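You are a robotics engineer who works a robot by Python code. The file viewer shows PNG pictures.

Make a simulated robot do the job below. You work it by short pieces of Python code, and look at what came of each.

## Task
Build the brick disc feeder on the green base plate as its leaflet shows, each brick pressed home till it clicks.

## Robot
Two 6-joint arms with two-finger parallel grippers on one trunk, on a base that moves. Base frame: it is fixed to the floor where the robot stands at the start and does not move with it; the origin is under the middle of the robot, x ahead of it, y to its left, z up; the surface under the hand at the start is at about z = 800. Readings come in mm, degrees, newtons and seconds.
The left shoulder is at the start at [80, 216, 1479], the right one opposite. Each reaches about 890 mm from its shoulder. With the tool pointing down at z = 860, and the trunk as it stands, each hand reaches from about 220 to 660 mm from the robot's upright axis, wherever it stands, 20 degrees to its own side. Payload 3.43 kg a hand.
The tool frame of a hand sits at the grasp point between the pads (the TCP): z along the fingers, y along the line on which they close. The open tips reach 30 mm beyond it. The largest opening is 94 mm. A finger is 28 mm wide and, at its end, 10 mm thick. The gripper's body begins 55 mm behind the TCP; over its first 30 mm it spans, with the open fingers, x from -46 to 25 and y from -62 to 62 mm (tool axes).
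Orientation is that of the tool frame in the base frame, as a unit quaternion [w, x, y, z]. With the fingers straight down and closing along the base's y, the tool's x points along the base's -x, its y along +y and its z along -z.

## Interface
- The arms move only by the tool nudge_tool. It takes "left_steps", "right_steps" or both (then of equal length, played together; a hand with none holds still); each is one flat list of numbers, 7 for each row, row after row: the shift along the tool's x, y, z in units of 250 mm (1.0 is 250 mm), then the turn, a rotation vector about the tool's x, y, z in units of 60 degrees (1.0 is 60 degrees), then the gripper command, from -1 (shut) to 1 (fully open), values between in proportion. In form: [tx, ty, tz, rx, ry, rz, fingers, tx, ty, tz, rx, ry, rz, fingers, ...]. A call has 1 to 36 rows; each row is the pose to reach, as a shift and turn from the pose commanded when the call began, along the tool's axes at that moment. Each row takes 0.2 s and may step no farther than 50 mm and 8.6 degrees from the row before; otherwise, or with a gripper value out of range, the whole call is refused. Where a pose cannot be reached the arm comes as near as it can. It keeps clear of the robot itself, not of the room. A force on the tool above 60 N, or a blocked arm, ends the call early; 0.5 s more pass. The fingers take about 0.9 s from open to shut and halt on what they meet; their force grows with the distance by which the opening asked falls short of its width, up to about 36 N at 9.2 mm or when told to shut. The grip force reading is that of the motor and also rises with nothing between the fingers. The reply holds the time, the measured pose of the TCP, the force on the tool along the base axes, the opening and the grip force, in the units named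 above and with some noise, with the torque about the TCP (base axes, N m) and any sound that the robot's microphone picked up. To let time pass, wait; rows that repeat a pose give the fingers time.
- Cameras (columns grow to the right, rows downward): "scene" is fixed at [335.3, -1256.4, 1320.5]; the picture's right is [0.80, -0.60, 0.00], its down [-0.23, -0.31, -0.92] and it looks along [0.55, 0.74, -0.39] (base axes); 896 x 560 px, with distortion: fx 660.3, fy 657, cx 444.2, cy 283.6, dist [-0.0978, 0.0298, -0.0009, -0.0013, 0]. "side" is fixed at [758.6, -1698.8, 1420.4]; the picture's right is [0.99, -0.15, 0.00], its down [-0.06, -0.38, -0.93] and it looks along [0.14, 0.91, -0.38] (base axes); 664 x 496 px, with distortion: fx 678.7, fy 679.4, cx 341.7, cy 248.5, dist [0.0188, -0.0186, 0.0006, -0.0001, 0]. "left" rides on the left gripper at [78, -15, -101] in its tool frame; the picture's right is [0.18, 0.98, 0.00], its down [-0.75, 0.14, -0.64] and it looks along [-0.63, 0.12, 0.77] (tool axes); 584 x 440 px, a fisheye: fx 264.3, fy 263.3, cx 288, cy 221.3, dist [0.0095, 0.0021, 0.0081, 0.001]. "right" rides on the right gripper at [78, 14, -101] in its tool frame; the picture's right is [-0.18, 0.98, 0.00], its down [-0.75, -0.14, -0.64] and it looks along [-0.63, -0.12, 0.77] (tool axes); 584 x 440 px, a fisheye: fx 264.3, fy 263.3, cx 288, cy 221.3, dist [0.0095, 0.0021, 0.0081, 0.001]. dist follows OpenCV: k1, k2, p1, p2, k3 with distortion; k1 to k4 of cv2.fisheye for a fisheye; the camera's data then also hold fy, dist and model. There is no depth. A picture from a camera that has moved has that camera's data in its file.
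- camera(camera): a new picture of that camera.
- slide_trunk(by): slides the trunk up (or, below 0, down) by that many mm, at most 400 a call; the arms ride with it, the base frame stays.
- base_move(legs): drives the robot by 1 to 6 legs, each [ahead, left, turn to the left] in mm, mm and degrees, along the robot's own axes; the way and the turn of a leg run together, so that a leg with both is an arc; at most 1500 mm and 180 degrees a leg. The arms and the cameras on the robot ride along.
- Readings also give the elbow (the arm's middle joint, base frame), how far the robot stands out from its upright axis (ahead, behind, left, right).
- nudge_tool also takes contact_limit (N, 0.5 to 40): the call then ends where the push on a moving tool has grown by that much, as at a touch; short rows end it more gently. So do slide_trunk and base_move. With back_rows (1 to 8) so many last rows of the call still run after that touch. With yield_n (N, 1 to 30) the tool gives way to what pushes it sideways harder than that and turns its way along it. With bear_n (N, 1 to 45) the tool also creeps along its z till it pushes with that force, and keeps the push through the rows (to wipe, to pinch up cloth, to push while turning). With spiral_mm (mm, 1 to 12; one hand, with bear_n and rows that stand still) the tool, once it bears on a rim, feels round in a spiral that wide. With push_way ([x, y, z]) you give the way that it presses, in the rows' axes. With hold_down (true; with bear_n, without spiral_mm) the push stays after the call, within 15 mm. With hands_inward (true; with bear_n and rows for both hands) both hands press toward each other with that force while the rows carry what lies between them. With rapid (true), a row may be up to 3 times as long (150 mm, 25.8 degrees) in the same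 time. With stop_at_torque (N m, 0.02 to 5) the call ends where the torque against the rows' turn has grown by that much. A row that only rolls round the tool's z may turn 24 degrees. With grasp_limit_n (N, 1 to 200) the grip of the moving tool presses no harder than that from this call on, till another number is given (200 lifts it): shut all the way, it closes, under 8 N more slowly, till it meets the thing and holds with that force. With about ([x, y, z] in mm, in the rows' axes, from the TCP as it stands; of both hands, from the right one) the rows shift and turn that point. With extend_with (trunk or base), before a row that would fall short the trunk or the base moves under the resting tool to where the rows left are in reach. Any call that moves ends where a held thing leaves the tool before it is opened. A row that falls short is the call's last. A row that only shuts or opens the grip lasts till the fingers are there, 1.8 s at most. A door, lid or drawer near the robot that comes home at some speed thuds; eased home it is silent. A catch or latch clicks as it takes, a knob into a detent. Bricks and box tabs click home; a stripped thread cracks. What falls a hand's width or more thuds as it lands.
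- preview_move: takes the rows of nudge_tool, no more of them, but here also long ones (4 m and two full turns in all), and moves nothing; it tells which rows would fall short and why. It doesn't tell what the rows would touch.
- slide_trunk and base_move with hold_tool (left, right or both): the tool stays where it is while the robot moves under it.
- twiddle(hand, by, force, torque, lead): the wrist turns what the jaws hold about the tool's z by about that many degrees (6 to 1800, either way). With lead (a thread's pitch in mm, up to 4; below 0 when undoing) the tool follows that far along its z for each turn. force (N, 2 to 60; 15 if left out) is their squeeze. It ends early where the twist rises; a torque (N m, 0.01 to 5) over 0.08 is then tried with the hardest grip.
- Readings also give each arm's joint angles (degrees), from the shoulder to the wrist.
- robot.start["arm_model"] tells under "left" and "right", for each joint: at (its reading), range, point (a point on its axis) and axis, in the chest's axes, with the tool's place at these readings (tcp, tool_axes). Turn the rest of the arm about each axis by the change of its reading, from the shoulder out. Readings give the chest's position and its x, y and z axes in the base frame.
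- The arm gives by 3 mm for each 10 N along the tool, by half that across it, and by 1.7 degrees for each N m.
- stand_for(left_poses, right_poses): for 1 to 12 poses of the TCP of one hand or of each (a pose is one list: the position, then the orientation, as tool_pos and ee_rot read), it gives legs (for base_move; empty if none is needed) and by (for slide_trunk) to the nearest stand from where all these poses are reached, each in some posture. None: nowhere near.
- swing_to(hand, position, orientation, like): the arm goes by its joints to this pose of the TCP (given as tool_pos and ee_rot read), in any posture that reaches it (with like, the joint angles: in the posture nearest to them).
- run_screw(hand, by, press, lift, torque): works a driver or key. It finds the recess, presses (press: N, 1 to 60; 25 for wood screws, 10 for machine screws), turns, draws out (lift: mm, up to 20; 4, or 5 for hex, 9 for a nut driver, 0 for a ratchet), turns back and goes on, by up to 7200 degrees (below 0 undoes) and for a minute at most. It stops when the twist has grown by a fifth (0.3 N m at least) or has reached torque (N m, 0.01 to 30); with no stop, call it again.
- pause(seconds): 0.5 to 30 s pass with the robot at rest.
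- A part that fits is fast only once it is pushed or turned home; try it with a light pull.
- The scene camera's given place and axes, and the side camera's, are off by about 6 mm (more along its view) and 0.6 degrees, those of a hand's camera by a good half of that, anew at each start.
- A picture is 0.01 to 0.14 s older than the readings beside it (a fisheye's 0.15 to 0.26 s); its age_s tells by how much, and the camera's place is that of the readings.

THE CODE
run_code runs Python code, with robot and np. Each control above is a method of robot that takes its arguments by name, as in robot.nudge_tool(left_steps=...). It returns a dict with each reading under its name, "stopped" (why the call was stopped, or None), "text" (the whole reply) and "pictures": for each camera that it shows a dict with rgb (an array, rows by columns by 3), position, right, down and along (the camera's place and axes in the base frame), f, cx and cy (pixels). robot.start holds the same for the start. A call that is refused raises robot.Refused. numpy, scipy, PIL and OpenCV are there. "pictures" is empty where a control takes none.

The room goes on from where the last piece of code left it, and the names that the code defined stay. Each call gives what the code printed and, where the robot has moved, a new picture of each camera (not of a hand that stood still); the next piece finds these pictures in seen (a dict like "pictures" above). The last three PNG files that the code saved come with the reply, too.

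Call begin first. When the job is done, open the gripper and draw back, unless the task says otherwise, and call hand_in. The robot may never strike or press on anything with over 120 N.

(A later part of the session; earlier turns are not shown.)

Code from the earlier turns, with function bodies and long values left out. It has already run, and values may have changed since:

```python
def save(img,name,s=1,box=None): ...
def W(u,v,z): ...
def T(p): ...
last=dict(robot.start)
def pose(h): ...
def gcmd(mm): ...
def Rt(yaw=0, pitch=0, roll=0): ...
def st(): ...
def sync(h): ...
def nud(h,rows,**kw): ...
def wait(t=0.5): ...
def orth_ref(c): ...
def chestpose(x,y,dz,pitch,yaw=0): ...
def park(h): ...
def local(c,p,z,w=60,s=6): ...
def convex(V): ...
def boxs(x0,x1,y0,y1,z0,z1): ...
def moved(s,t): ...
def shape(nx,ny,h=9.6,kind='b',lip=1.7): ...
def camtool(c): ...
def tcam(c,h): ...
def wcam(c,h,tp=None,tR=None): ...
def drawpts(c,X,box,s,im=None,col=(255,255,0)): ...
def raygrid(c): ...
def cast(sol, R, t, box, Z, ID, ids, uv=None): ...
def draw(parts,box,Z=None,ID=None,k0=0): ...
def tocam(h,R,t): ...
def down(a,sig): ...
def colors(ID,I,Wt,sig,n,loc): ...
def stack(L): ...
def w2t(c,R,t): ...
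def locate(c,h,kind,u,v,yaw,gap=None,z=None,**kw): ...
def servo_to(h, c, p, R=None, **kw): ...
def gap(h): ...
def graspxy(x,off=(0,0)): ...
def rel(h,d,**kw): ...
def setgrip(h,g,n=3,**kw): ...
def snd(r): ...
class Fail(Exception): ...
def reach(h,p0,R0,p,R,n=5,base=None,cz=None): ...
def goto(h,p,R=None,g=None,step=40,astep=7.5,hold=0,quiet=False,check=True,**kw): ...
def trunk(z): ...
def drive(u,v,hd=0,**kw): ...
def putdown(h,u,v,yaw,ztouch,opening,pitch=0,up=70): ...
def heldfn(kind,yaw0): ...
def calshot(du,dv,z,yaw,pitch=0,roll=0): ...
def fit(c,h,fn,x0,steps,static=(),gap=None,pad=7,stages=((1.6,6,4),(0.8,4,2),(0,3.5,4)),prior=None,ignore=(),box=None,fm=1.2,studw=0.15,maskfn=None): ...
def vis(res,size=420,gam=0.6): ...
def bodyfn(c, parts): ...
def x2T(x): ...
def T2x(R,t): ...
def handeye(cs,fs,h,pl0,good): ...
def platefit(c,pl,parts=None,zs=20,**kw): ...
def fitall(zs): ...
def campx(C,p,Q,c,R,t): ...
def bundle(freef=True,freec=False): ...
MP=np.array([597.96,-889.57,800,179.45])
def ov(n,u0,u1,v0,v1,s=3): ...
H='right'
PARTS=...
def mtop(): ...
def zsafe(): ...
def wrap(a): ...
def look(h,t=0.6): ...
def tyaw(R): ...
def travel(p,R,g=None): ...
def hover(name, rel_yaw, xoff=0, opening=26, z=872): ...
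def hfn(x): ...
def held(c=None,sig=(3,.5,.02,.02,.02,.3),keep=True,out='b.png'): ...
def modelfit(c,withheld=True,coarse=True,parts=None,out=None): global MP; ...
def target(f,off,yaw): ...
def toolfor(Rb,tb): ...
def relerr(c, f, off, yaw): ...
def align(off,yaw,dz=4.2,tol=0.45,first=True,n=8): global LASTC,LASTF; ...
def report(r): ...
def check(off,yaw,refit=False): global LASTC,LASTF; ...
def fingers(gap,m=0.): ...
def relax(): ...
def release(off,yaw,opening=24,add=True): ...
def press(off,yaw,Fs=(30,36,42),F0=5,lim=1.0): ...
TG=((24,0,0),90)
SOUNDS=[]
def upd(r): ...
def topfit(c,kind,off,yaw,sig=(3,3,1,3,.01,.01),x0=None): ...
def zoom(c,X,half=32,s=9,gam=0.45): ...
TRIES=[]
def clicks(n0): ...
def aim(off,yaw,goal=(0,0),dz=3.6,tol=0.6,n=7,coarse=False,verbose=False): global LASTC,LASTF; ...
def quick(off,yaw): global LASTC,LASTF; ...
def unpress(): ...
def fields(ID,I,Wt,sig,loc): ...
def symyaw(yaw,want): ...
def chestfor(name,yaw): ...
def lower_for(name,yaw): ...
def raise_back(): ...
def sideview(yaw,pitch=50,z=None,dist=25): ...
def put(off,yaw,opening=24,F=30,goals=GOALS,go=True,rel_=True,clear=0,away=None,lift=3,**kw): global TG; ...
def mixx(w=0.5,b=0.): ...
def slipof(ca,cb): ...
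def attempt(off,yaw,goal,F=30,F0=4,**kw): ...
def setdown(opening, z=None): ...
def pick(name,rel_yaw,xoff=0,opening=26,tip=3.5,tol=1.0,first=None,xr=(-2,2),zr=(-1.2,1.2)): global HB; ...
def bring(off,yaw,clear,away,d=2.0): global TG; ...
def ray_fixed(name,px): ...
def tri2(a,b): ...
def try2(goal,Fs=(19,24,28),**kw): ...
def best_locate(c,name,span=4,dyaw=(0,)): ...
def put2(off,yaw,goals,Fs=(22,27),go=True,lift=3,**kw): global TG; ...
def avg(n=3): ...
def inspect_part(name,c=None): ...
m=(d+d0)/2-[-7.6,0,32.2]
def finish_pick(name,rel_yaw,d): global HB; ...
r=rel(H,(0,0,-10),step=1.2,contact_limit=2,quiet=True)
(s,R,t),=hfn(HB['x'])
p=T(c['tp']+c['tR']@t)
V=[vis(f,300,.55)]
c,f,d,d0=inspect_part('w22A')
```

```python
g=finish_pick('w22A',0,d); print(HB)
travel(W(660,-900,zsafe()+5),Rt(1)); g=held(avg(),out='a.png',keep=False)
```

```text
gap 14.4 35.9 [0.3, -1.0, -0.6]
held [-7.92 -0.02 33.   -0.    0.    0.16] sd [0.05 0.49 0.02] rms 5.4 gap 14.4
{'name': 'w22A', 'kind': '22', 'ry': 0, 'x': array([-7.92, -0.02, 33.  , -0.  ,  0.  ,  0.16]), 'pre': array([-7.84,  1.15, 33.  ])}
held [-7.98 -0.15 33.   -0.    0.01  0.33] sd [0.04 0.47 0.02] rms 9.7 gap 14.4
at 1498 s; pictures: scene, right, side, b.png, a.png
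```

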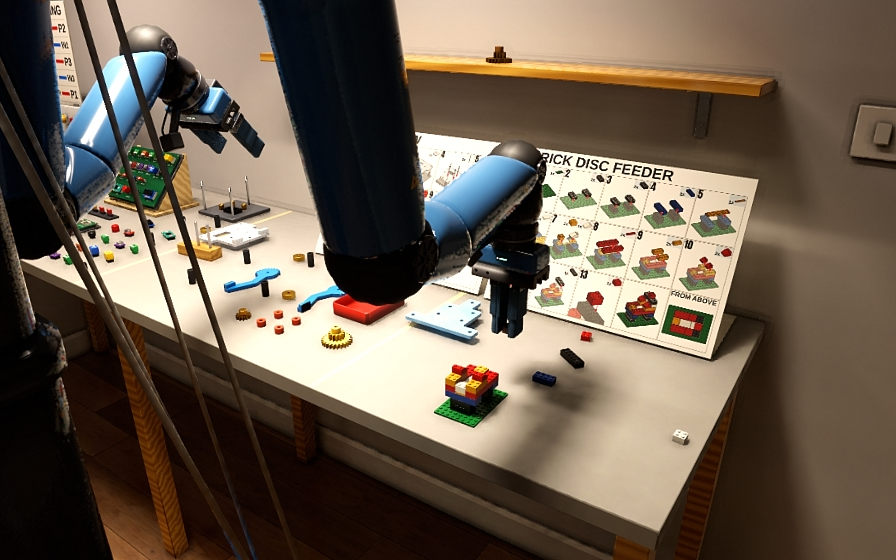

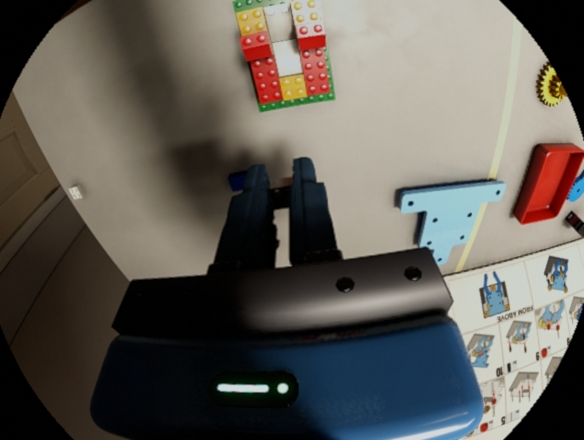

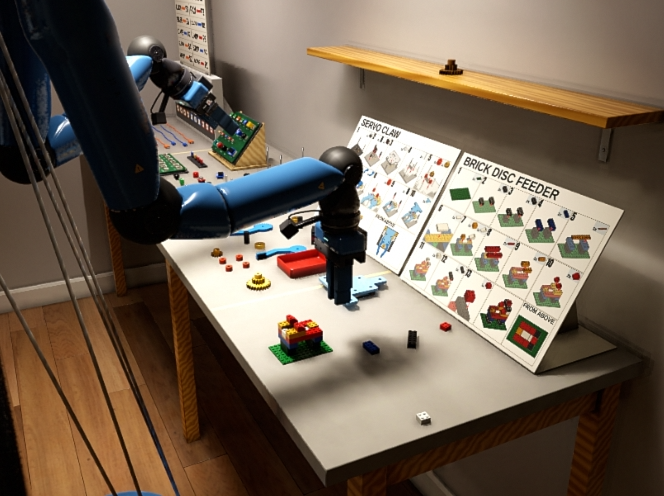

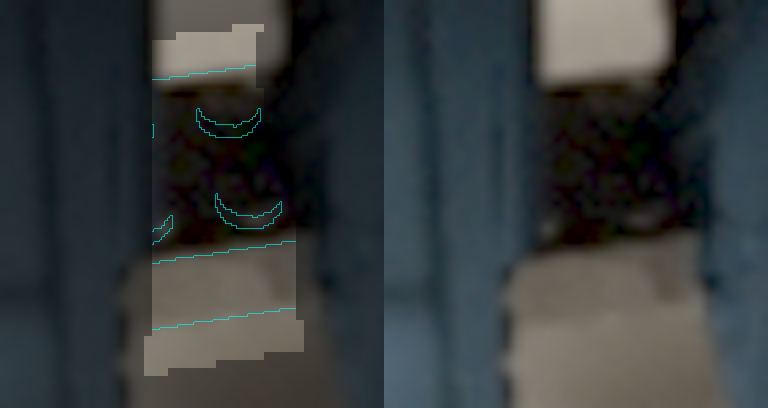

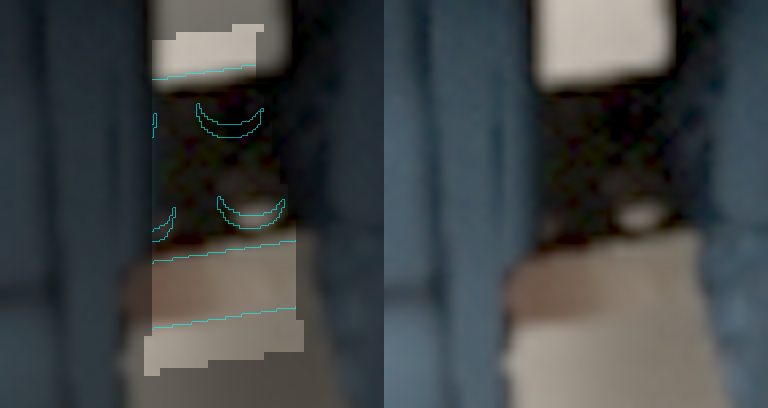

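```python
HB['x'][:]=[-7.85,-0.12,32.8,0,0,-0.1]
yw=symyaw(0,0); bring((24,16,48),yw,11.3,(1,0),d=2.0); save(vis(LASTF,560,.55),'a.png'); print(last[H+'_force'])
```

```text
tool yaw 1.6
above (array([ 2.35,  0.63, 16.18, -0.33]), 1)
beside [ 1.7   0.16  4.96 -0.15] 2
[0.1, -0.5, -0.3]
at 1505 s; pictures: scene, right, side, a.png
```

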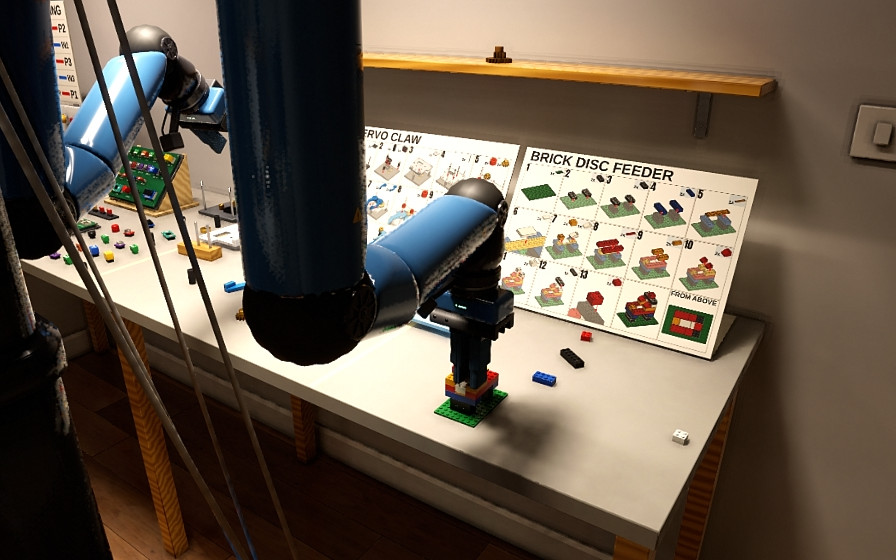

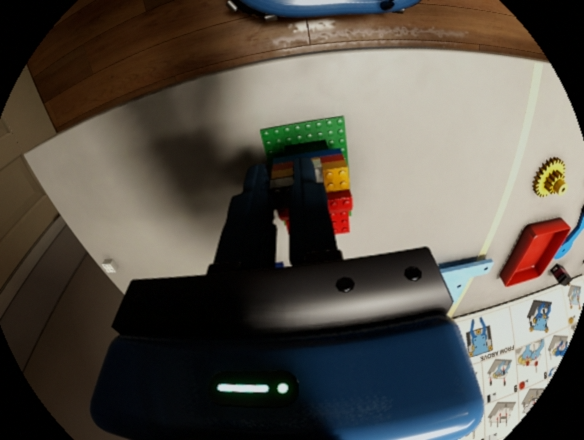

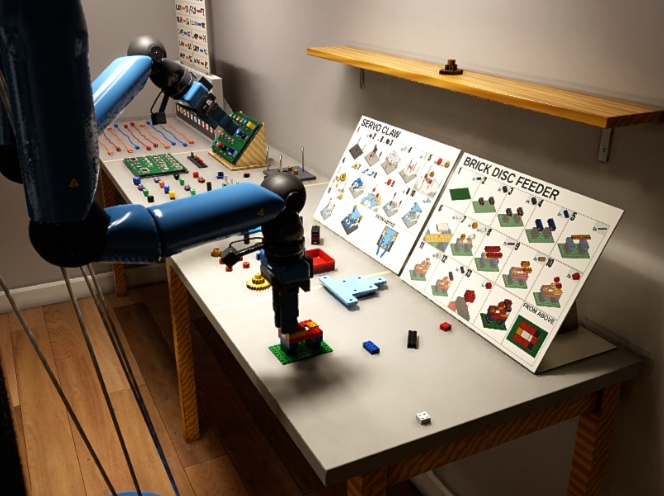

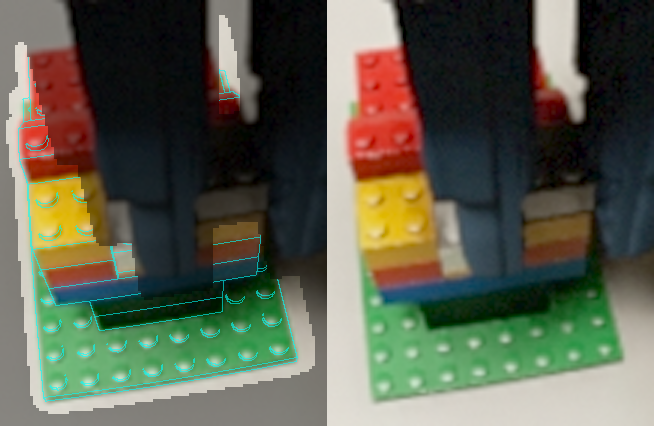

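```python
def snug(ygoal=0,tol=0.3,n=10,over=0.8,dz=3.6):
    off,yaw=TG; moved=False
    for it in range(n):
        e=quick(off,yaw); c,f=LASTC,LASTF; print(' snug',it,e,MP[:2],MP[3])
        if moved and abs(e[1]-ygoal)<tol and e[0]<0.15 and abs(e[3])<0.6 and e[2]>2: return e
        p,R=toolfor(*target(f,off,yaw)); p=p+[0,0,dz]+R[:,0]*(min(e[0],0)-over if not moved or e[0]>0.15 else e[0]-0.3)+R[:,1]*ygoal
        if np.linalg.norm(p-c['tp'])<1.3: p[2]+=(1.2 if e[2]<dz+.6 else -1.2)
        servo_to(H,c,p,R,step=3); moved=True
    return e
def press2(Fs=(22,27)):
    off,yaw=TG; n0=len(SOUNDS)
    nud(H,[[0,0,0,0,0,0,-1]]*9,bear_n=4); e1=quick(off,yaw); c1=LASTC; print('touch',e1,last[H+'_mean force'],'z',last[H+'_tool_pos'][2],LASTF['x'][2])
    if e1[2]>3.2: relax(); raise Fail('stands high')
    for FF in Fs:
        nud(H,[[0,0,0,0,0,0,-1]]*12,bear_n=FF); e2=quick(off,yaw); sl=slipof(c1,LASTC)
        print('   press',FF,e2,last[H+'_mean force'],'slip',sl,'z',last[H+'_tool_pos'][2],LASTF['x'][2],last[H+'_wrist_torque'])
        if clicks(n0) or sl>1.0: break
    TRIES.append((HB['name'],e1,e1,e2,clicks(n0))); return clicks(n0)
snug(); print(press2(Fs=(20,25))); save(vis(LASTF,560,.55),'a.png')
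```

```text
snug 0 [ 1.75  0.15  4.9  -0.18] [ 592.84 -887.76] 181.43466238976768
 snug 1 [-0.47 -0.22  2.02 -0.34] [ 593.41 -888.52] 181.58907283537079
touch [-0.51 -0.08  1.08  0.15] [-1.11, -0.88, 5.36] z 883.8 799.7885173864651
   >> 1511.9 heard: click
   press 20 [-0.41 -0.05 -0.06  0.1 ] [-2.65, -3.04, 20.11] slip 0.21 z 883.4 800.212818750697 [-0.01, 0.04, 0.03]
1
at 1513 s; pictures: scene, right, side, a.png
```

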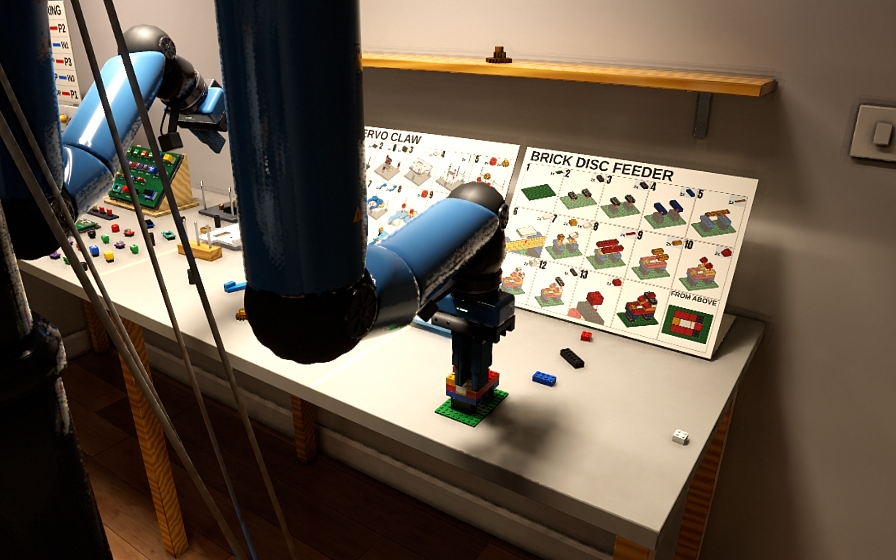

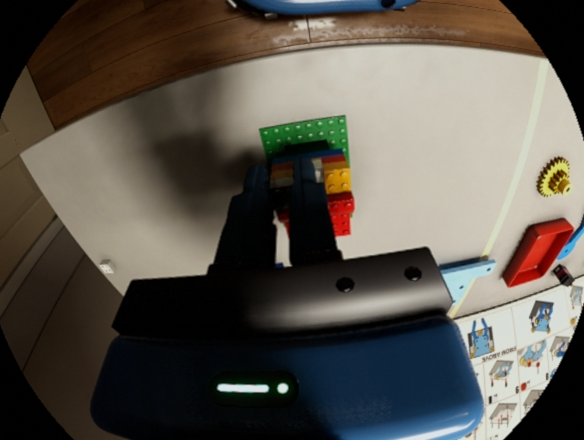

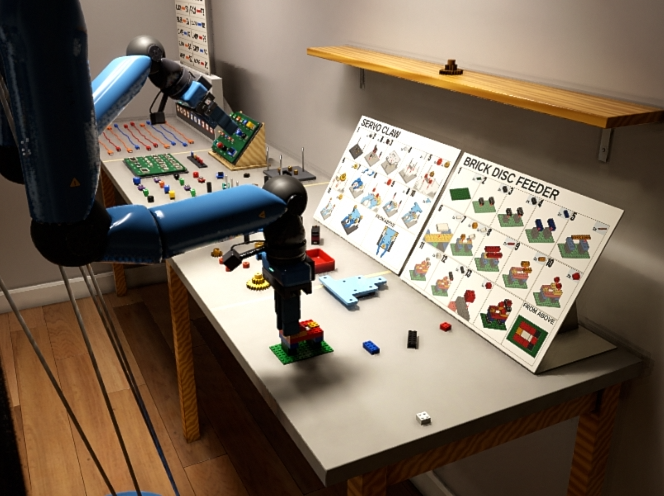

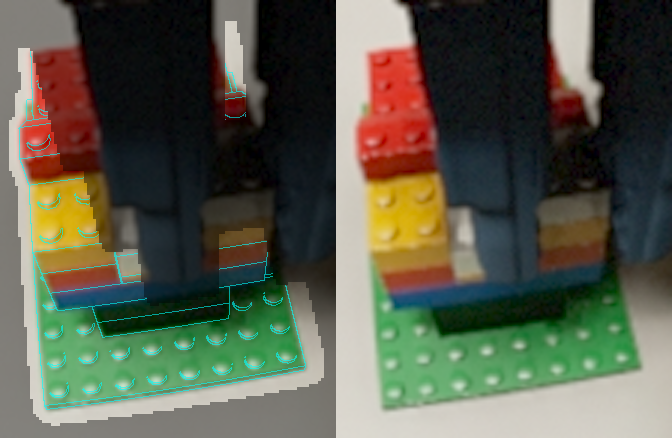

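```python
c,f=release(*TG,opening=22)
print(chestfor('w22B',0))
c,f=hover('w22B',0,xoff=-7.5,opening=26); f=best_locate(c,'w22B',span=3,dyaw=(-6,6)); save(vis(f,400,1.0),'a.png')
```

```text
relaxed [-0.55, -0.51, 2.78]
model [ 595.41 -889.1   799.45  181.86    0.01    0.01] rms 9.5
1490
hover w22B [  672.86 -1158.01    -2.17] moved [-0.14 -1.01 -2.17] rms 6.4 [88. 80. 65.]
[  672.86 -1158.02    -2.26] 6.3
[  672.86 -1158.01    -2.23] 6.3
[  672.86 -1158.03    -2.27] 6.3
[  672.85 -1158.04    -2.08] 6.3
[  672.86 -1158.02    -2.21] 6.4
[  672.86 -1158.01    -2.17] 6.4
[  672.87 -1158.02    -2.25] 6.4
[  672.87 -1158.02    -2.2 ] 6.4
[  677.12 -1158.22    -1.07] 11.5
[  677.14 -1158.22    -1.01] 11.6
at 1522 s; pictures: scene, right, side, c.png, a.png
```

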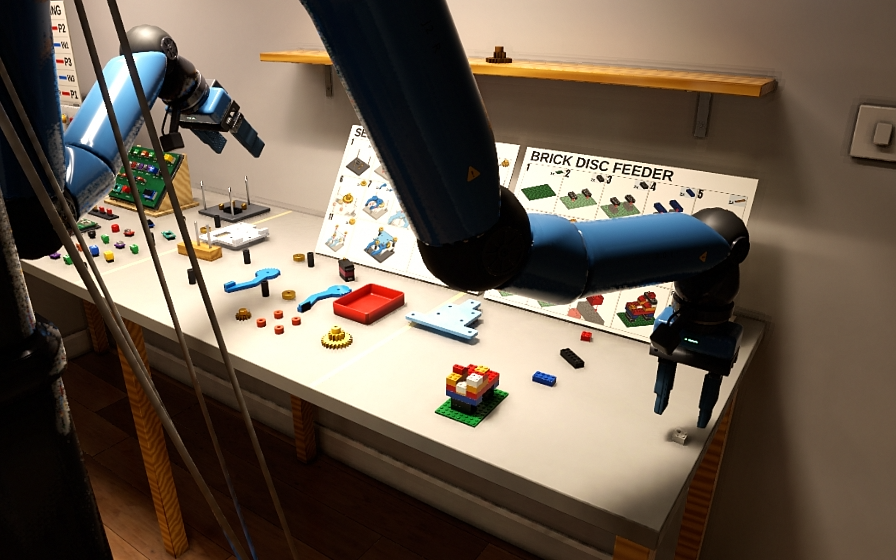

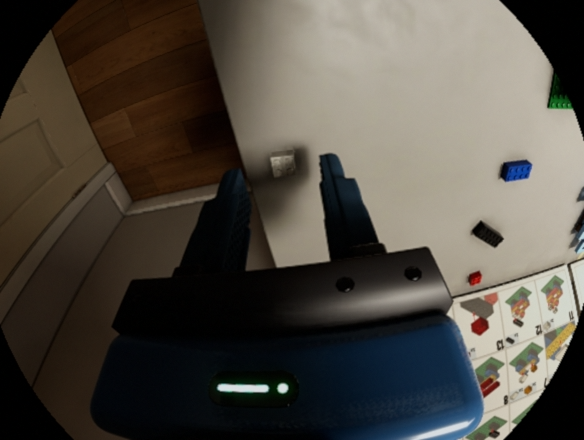

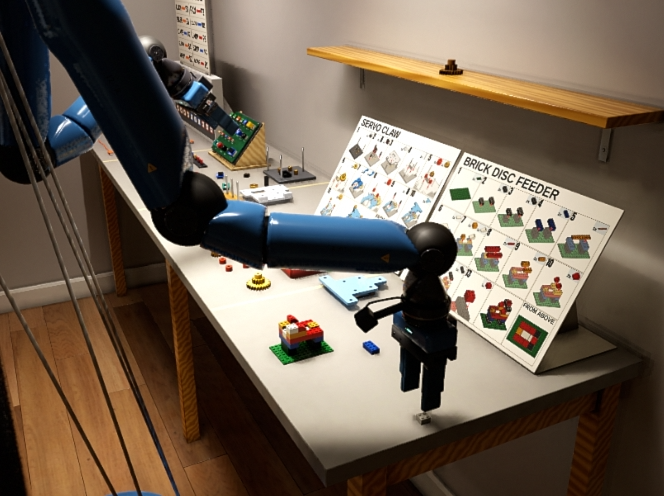

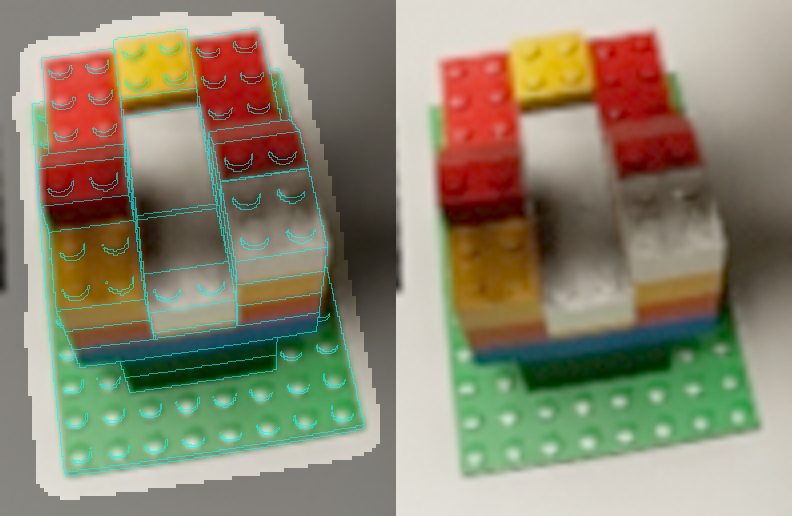

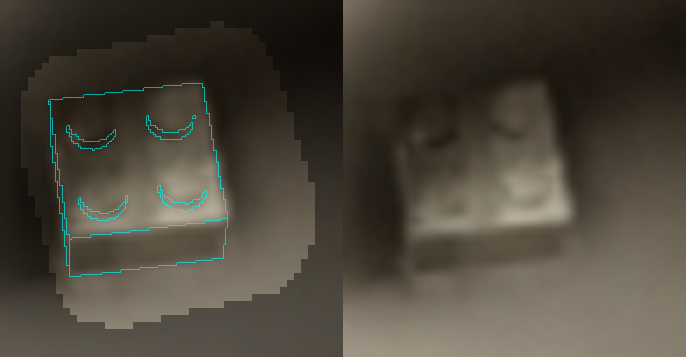

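```python
def descend(name,rel_yaw,xoff,depth,opening=26,xt=0.6,zt=0.7):
    kind,*x=PARTS[name]; R=Rt(wrap(x[2]+rel_yaw)); c=look(H)
    servo_to(H,c,W(x[0],x[1],846)-R[:,0]*xoff,R,step=10,g=gcmd(opening),hold=2)
    c,f,d,d0=inspect_part(name)
    for it in range(6):
        m=(d+d0)/2-[xoff,0,depth]
        if it and abs(m[0])<xt and abs(m[2])<zt and abs(m[1])<2: break
        if np.linalg.norm(m)<1.2: m[1]+=1.0*(-1)**it
        rel(H,c['tR']@m,step=2.5,contact_limit=3); c,f,d,d0=inspect_part(name)
    save(vis(f,400,.55),'a.png'); return (d+d0)/2
d=descend('w22B',0,-8.0,32.7); print(d)
```

```text
fit [  673.73 -1156.73    -2.29] in tool [-7.68  0.73 45.56] by prior [-6.86 -0.58 45.56] dyaw -0.3 rms 3.2
fit [  674.02 -1157.22    -2.25] in tool [-9.4   0.99 32.81] by prior [-8.27  0.15 32.81] dyaw -0.3 rms 7.2
fit [  673.99 -1158.73    -2.4 ] in tool [-8.4  -0.75 31.7 ] by prior [-7.25 -0.07 31.7 ] dyaw -0.3 rms 6.7
fit [  673.96 -1158.03    -2.28] in tool [-8.68 -0.09 33.3 ] by prior [-7.59 -0.11 33.3 ] dyaw -0.3 rms 8.4
[-8.13 -0.1  33.3 ]
at 1534 s; pictures: scene, right, side, a.png
```

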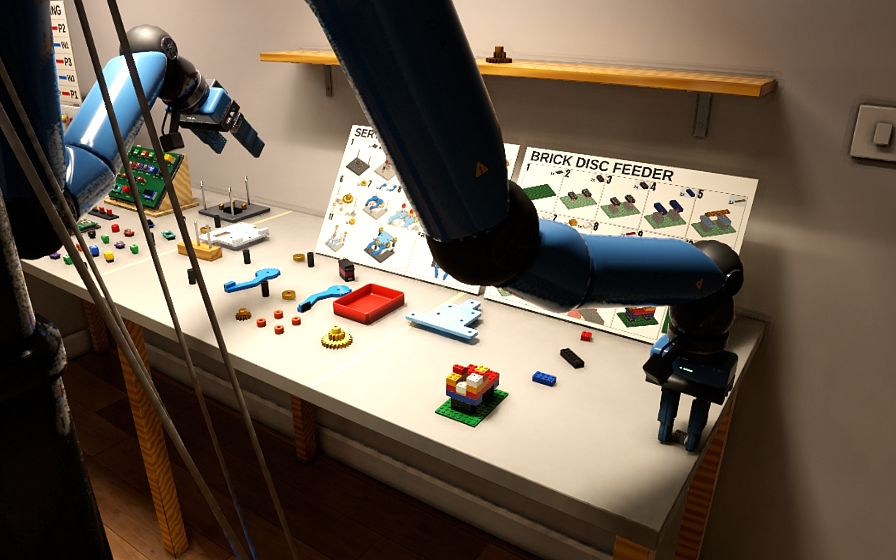

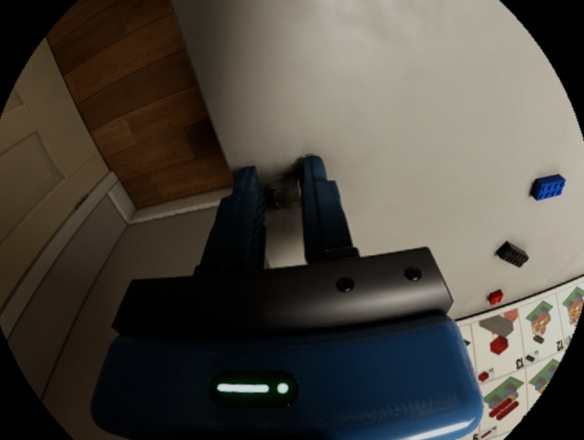

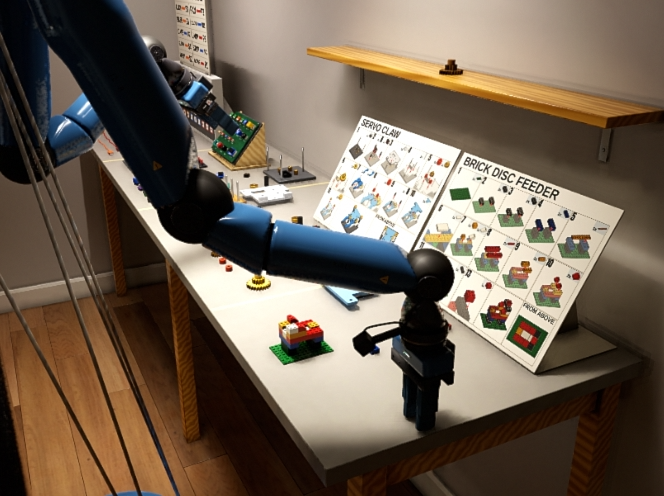

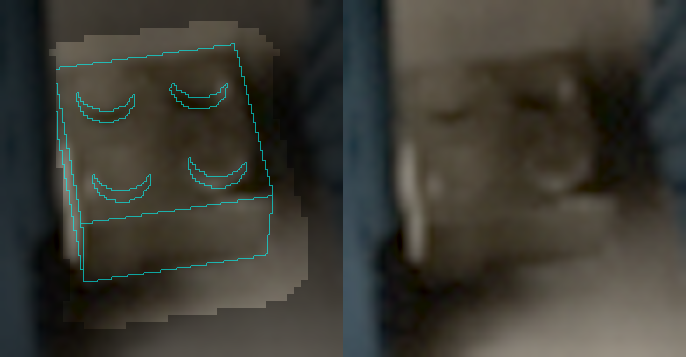

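```python
g=finish_pick('w22B',0,d); print(HB)
travel(W(660,-900,zsafe()+5),Rt(1)); g=held(avg(),out='a.png',keep=False)
```

```text
gap 14.4 35.9 [-0.8, 0.1, 0.3]
held [-8.81 -0.09 33.3  -0.    0.    0.14] sd [0.05 0.47 0.02] rms 5.2 gap 14.4
{'name': 'w22B', 'kind': '22', 'ry': 0, 'x': array([-8.81, -0.09, 33.3 , -0.  ,  0.  ,  0.14]), 'pre': array([-8.13, -0.1 , 33.3 ])}
held [-8.88 -0.21 33.3  -0.    0.    0.47] sd [0.04 0.46 0.02] rms 10.7 gap 14.4
at 1543 s; pictures: scene, right, side, b.png, a.png
```

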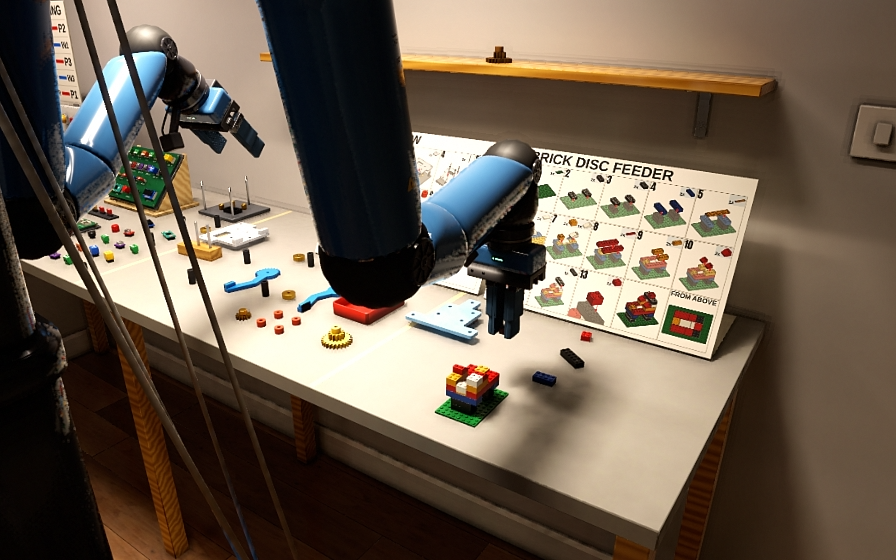

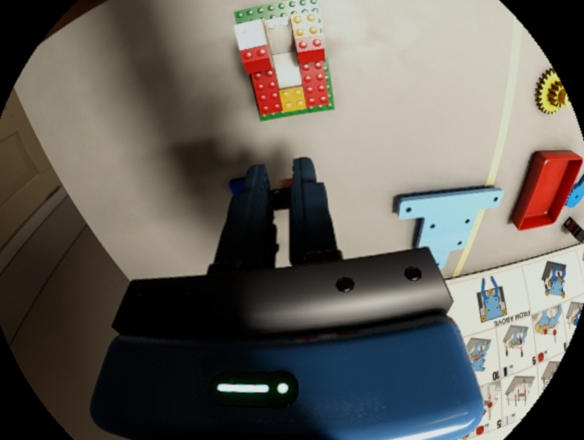

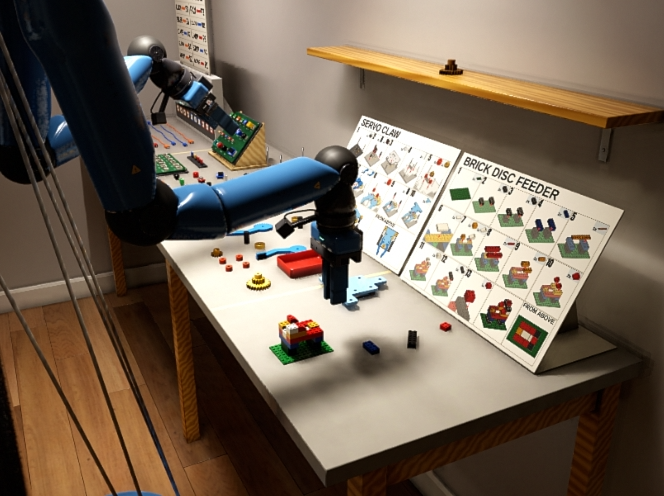

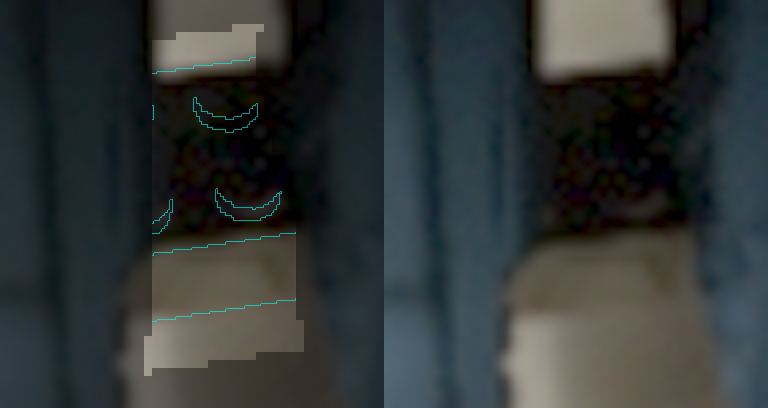

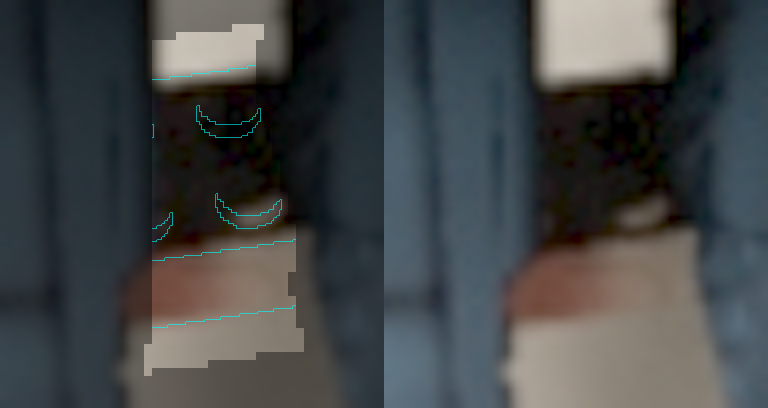

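```python
HB['x'][:]=[-8.55,-0.12,32.9,0,0,-0.1]
yw=symyaw(0,0); bring((24,-16,48),yw,11.3,(1,0),d=2.0); print(last[H+'_force'])
snug(dz=4); print(press2(Fs=(20,25))); save(vis(LASTF,560,.55),'a.png')
```

```text
tool yaw 1.8
above (array([ 1.8 , -0.67, 14.34,  0.28]), 2)
beside [ 1.8   0.56  3.62 -0.38] 2
[0.1, -0.4, 1.1]
 snug 0 [ 1.95  0.54  3.63 -0.38] [ 594.67 -889.24] 181.76489673360857
 snug 1 [0.07 0.51 3.78 0.02] [ 594.84 -889.08] 181.9292220338124
 snug 2 [-0.42 -0.3   4.91  0.19] [ 594.94 -888.58] 181.75834222962527
 snug 3 [-0.12 -0.4   3.09  0.31] [ 595.22 -889.26] 181.4137053899897
 snug 4 [ 0.2   0.37  4.61 -0.26] [ 594.74 -889.25] 181.6417464091534
 snug 5 [-0.09  0.01  3.11  0.37] [ 596.58 -888.98] 180.76396498933548
touch [-0.32 -0.15  1.16  0.17] [-0.76, -0.62, 3.27] z 885.9 799.8608994659936
   >> 1563.6 heard: click
   press 20 [-0.32 -0.03 -0.25  0.22] [-3.04, -3.3, 19.89] slip 0.01 z 883.9 800.1554342551001 [-0.08, -0.04, 0.0]
1
at 1564 s; pictures: scene, right, side, a.png
```

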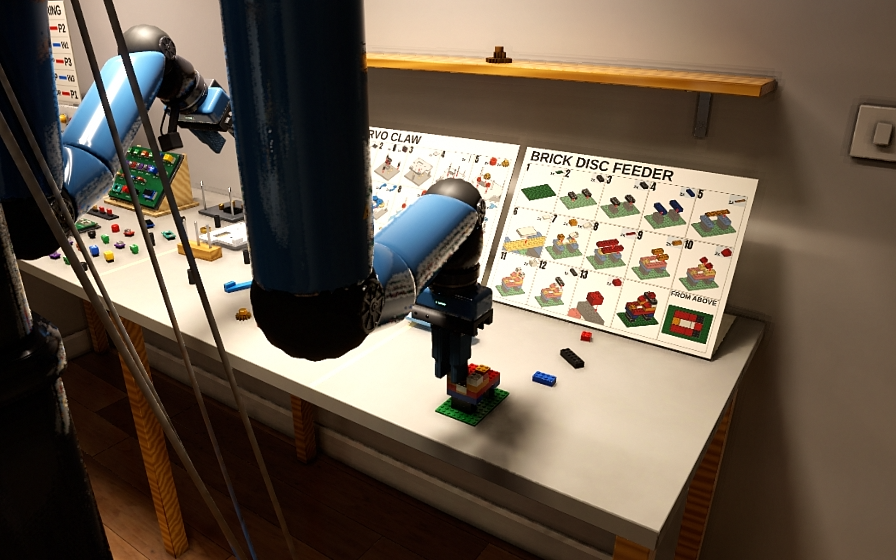

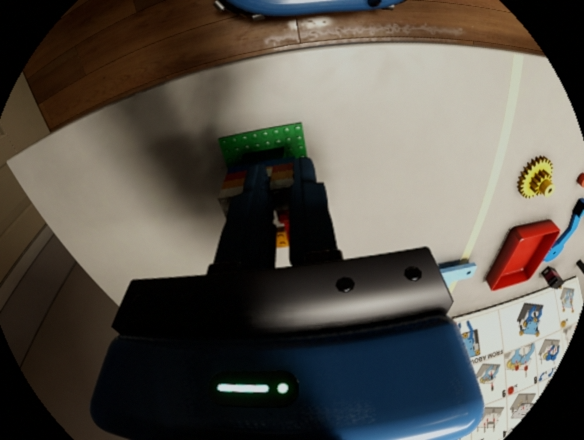

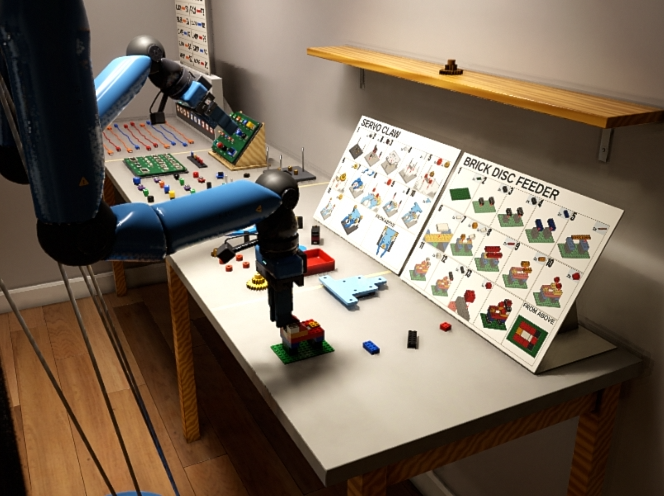

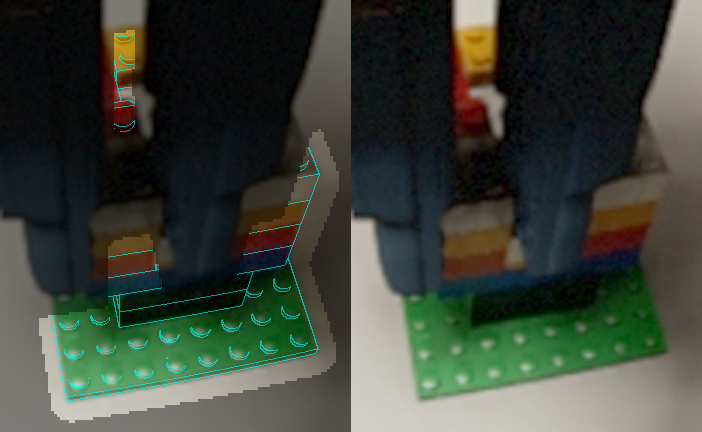

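```python
c,f=release(*TG,opening=22)
print(chestfor('black26',55)); lower_for('black26',55)
c,f=hover('black26',0,xoff=0,opening=26); f=best_locate(c,'black26',span=4); save(vis(f,400,.5),'a.png'); st()
```

```text
relaxed [-0.09, 0.1, 0.59]
model [ 597.1  -888.09  799.16  180.98   -0.      0.02] rms 10.5
1460
chest 1460
hover black26 [ 784.29 -952.48   55.64] moved [ 1.29 -2.48  0.64] rms 10.4 [3. 2. 1.]
[ 784.31 -952.5    55.65] 10.1
[ 784.29 -952.48   55.64] 10.3
[ 784.28 -952.47   55.65] 10.3
[ 784.31 -952.45   55.64] 10.5
[ 784.38 -952.55   55.9 ] 10.9
base uv [ 187.17 -736.94] hd -0.6 chest z 1471.7 out [649.0, 402.0, 395.0, 364.0]
left [ 614.08 -399.31 1115.8 ] ypr [ 10.04 -44.81   0.22] gap 70.6 gf 0.0 F [-1.1, -0.9, -0.7] J [26.9, -15.5, 0.0, 139.9, 11.1, -80.9, -13.2]
right [ 783.29 -948.52  871.  ] ypr [55.12  0.05  0.32] gap 43.9 gf 0.0 F [-0.3, 1.1, -0.4] J [-1.5, 29.8, 0.0, 48.7, 0.1, -78.9, -54.5]
at 1574 s; pictures: scene, right, side, c.png, a.png
```

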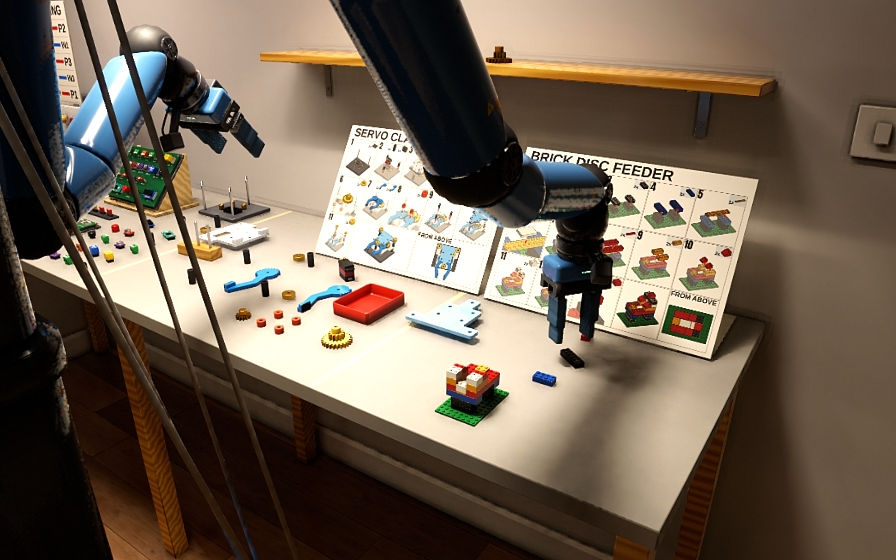

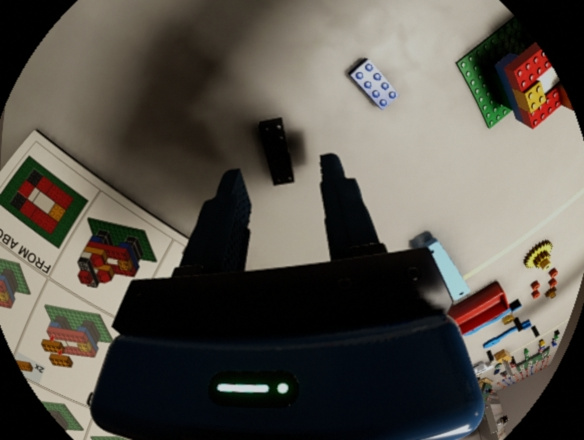

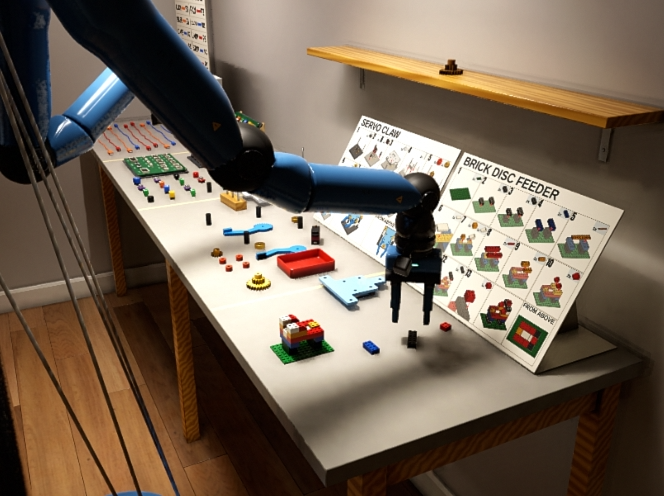

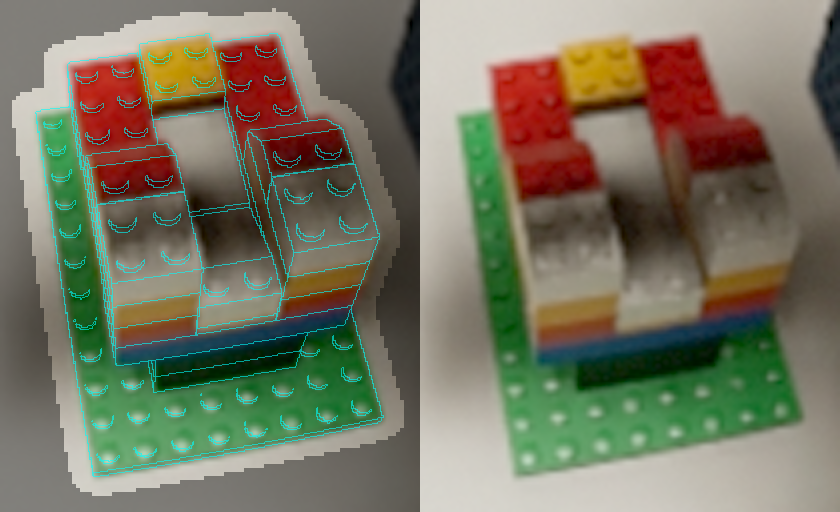

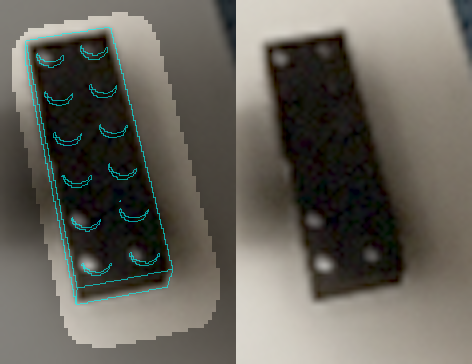

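```python
g=pick('black26',0,xoff=0,opening=26,tip=3.8,first=(c,f),xr=(-1.5,1.5),zr=(-0.5,0.8)); print(HB)
travel(W(700,-900,zsafe()+5),Rt(-89)); raise_back(); g=held(avg(),out='a.png',keep=False)
```

```text
aligned 2 [ 0.66 -0.16  0.17] rms 12.1
before closing [-0.5  -0.41 33.52] dyaw -0.0 rms 16.7
gap 14.6 36.5 [0.4, -0.5, -0.8]
held [-1.14 -0.27 33.54  0.    0.01 -1.07] sd [0.04 0.02 0.02] rms 16.8 gap 14.6
{'name': 'black26', 'kind': '26', 'ry': 0, 'x': array([-1.14, -0.27, 33.54,  0.  ,  0.01, -1.07]), 'pre': array([-0.5 , -0.41, 33.52])}
held [-1.56 -0.14 33.55  0.01  0.02 -0.34] sd [0.03 0.03 0.02] rms 13.2 gap 14.6
at 1589 s; pictures: scene, right, side, b.png, a.png
```

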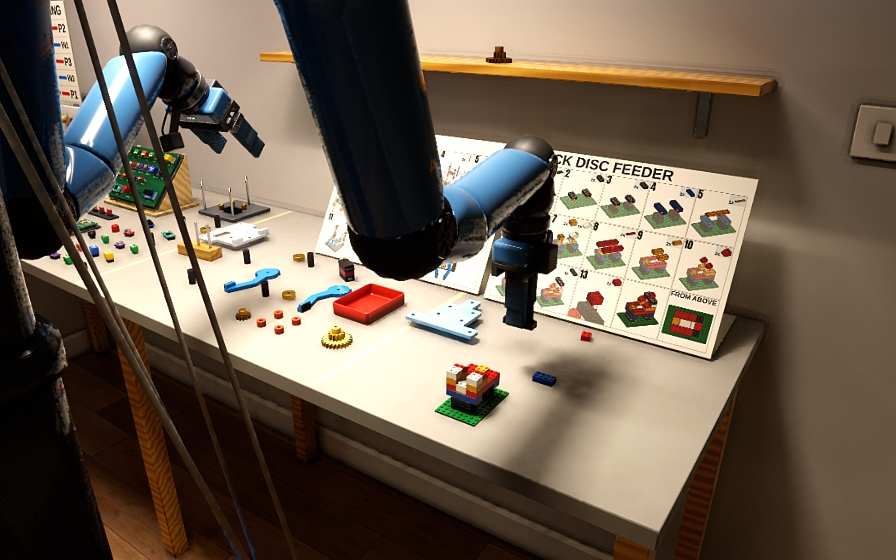

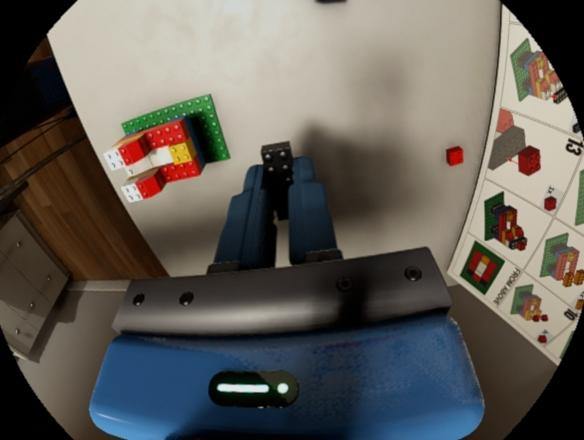

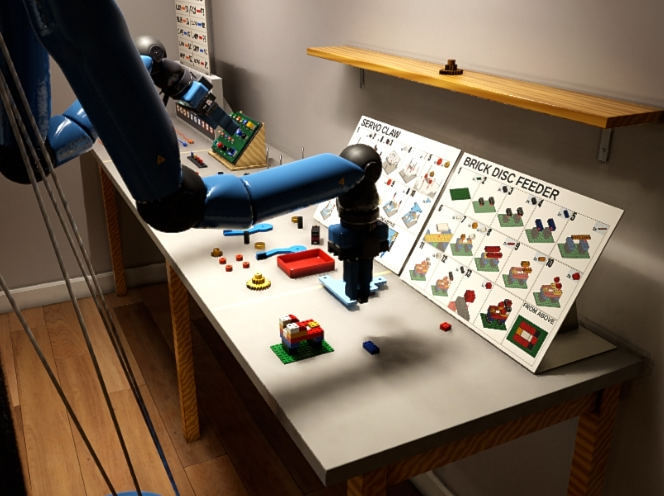

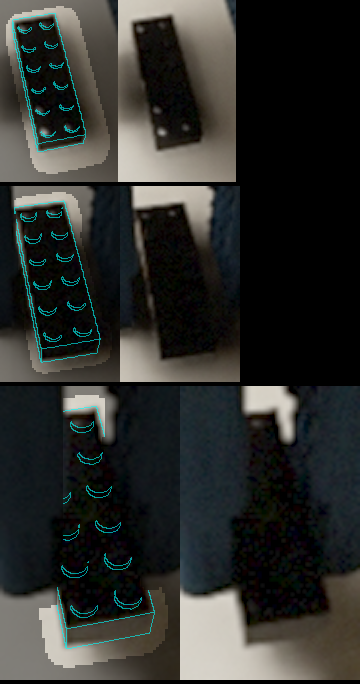

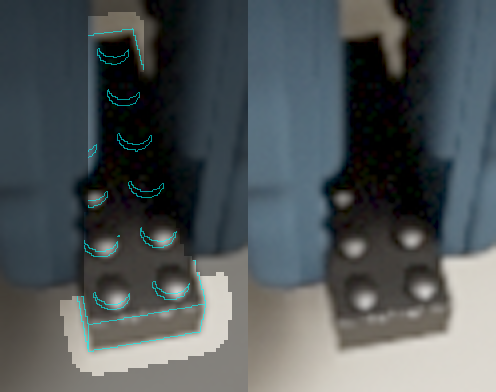

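```python
HB['x'][:]=[-1.0,-0.12,33.4,0,0,-0.15]
yw=symyaw(90,-90); print(yw)
print(put2((24,0,57.6),yw,[(-0.3,0),(-0.8,0),(0.2,0)],Fs=(30,35)))
```

```text
90
tool yaw -89.2
hover [-0.43  0.11  3.98 -0.25] touch [-0.25 -0.07  1.28 -0.08] [-0.28, -0.92, 3.15] z 896.2 800.4704997780625
   >> 1604.2 heard: click
   press 30 [-0.25 -0.07 -0.31 -0.11] [-2.38, -2.69, 31.5] slip 0.04 z 893.7 799.5061447853134 [-0.13, 0.14, 0.05]
1
at 1605 s; pictures: scene, right, side, a.png
```

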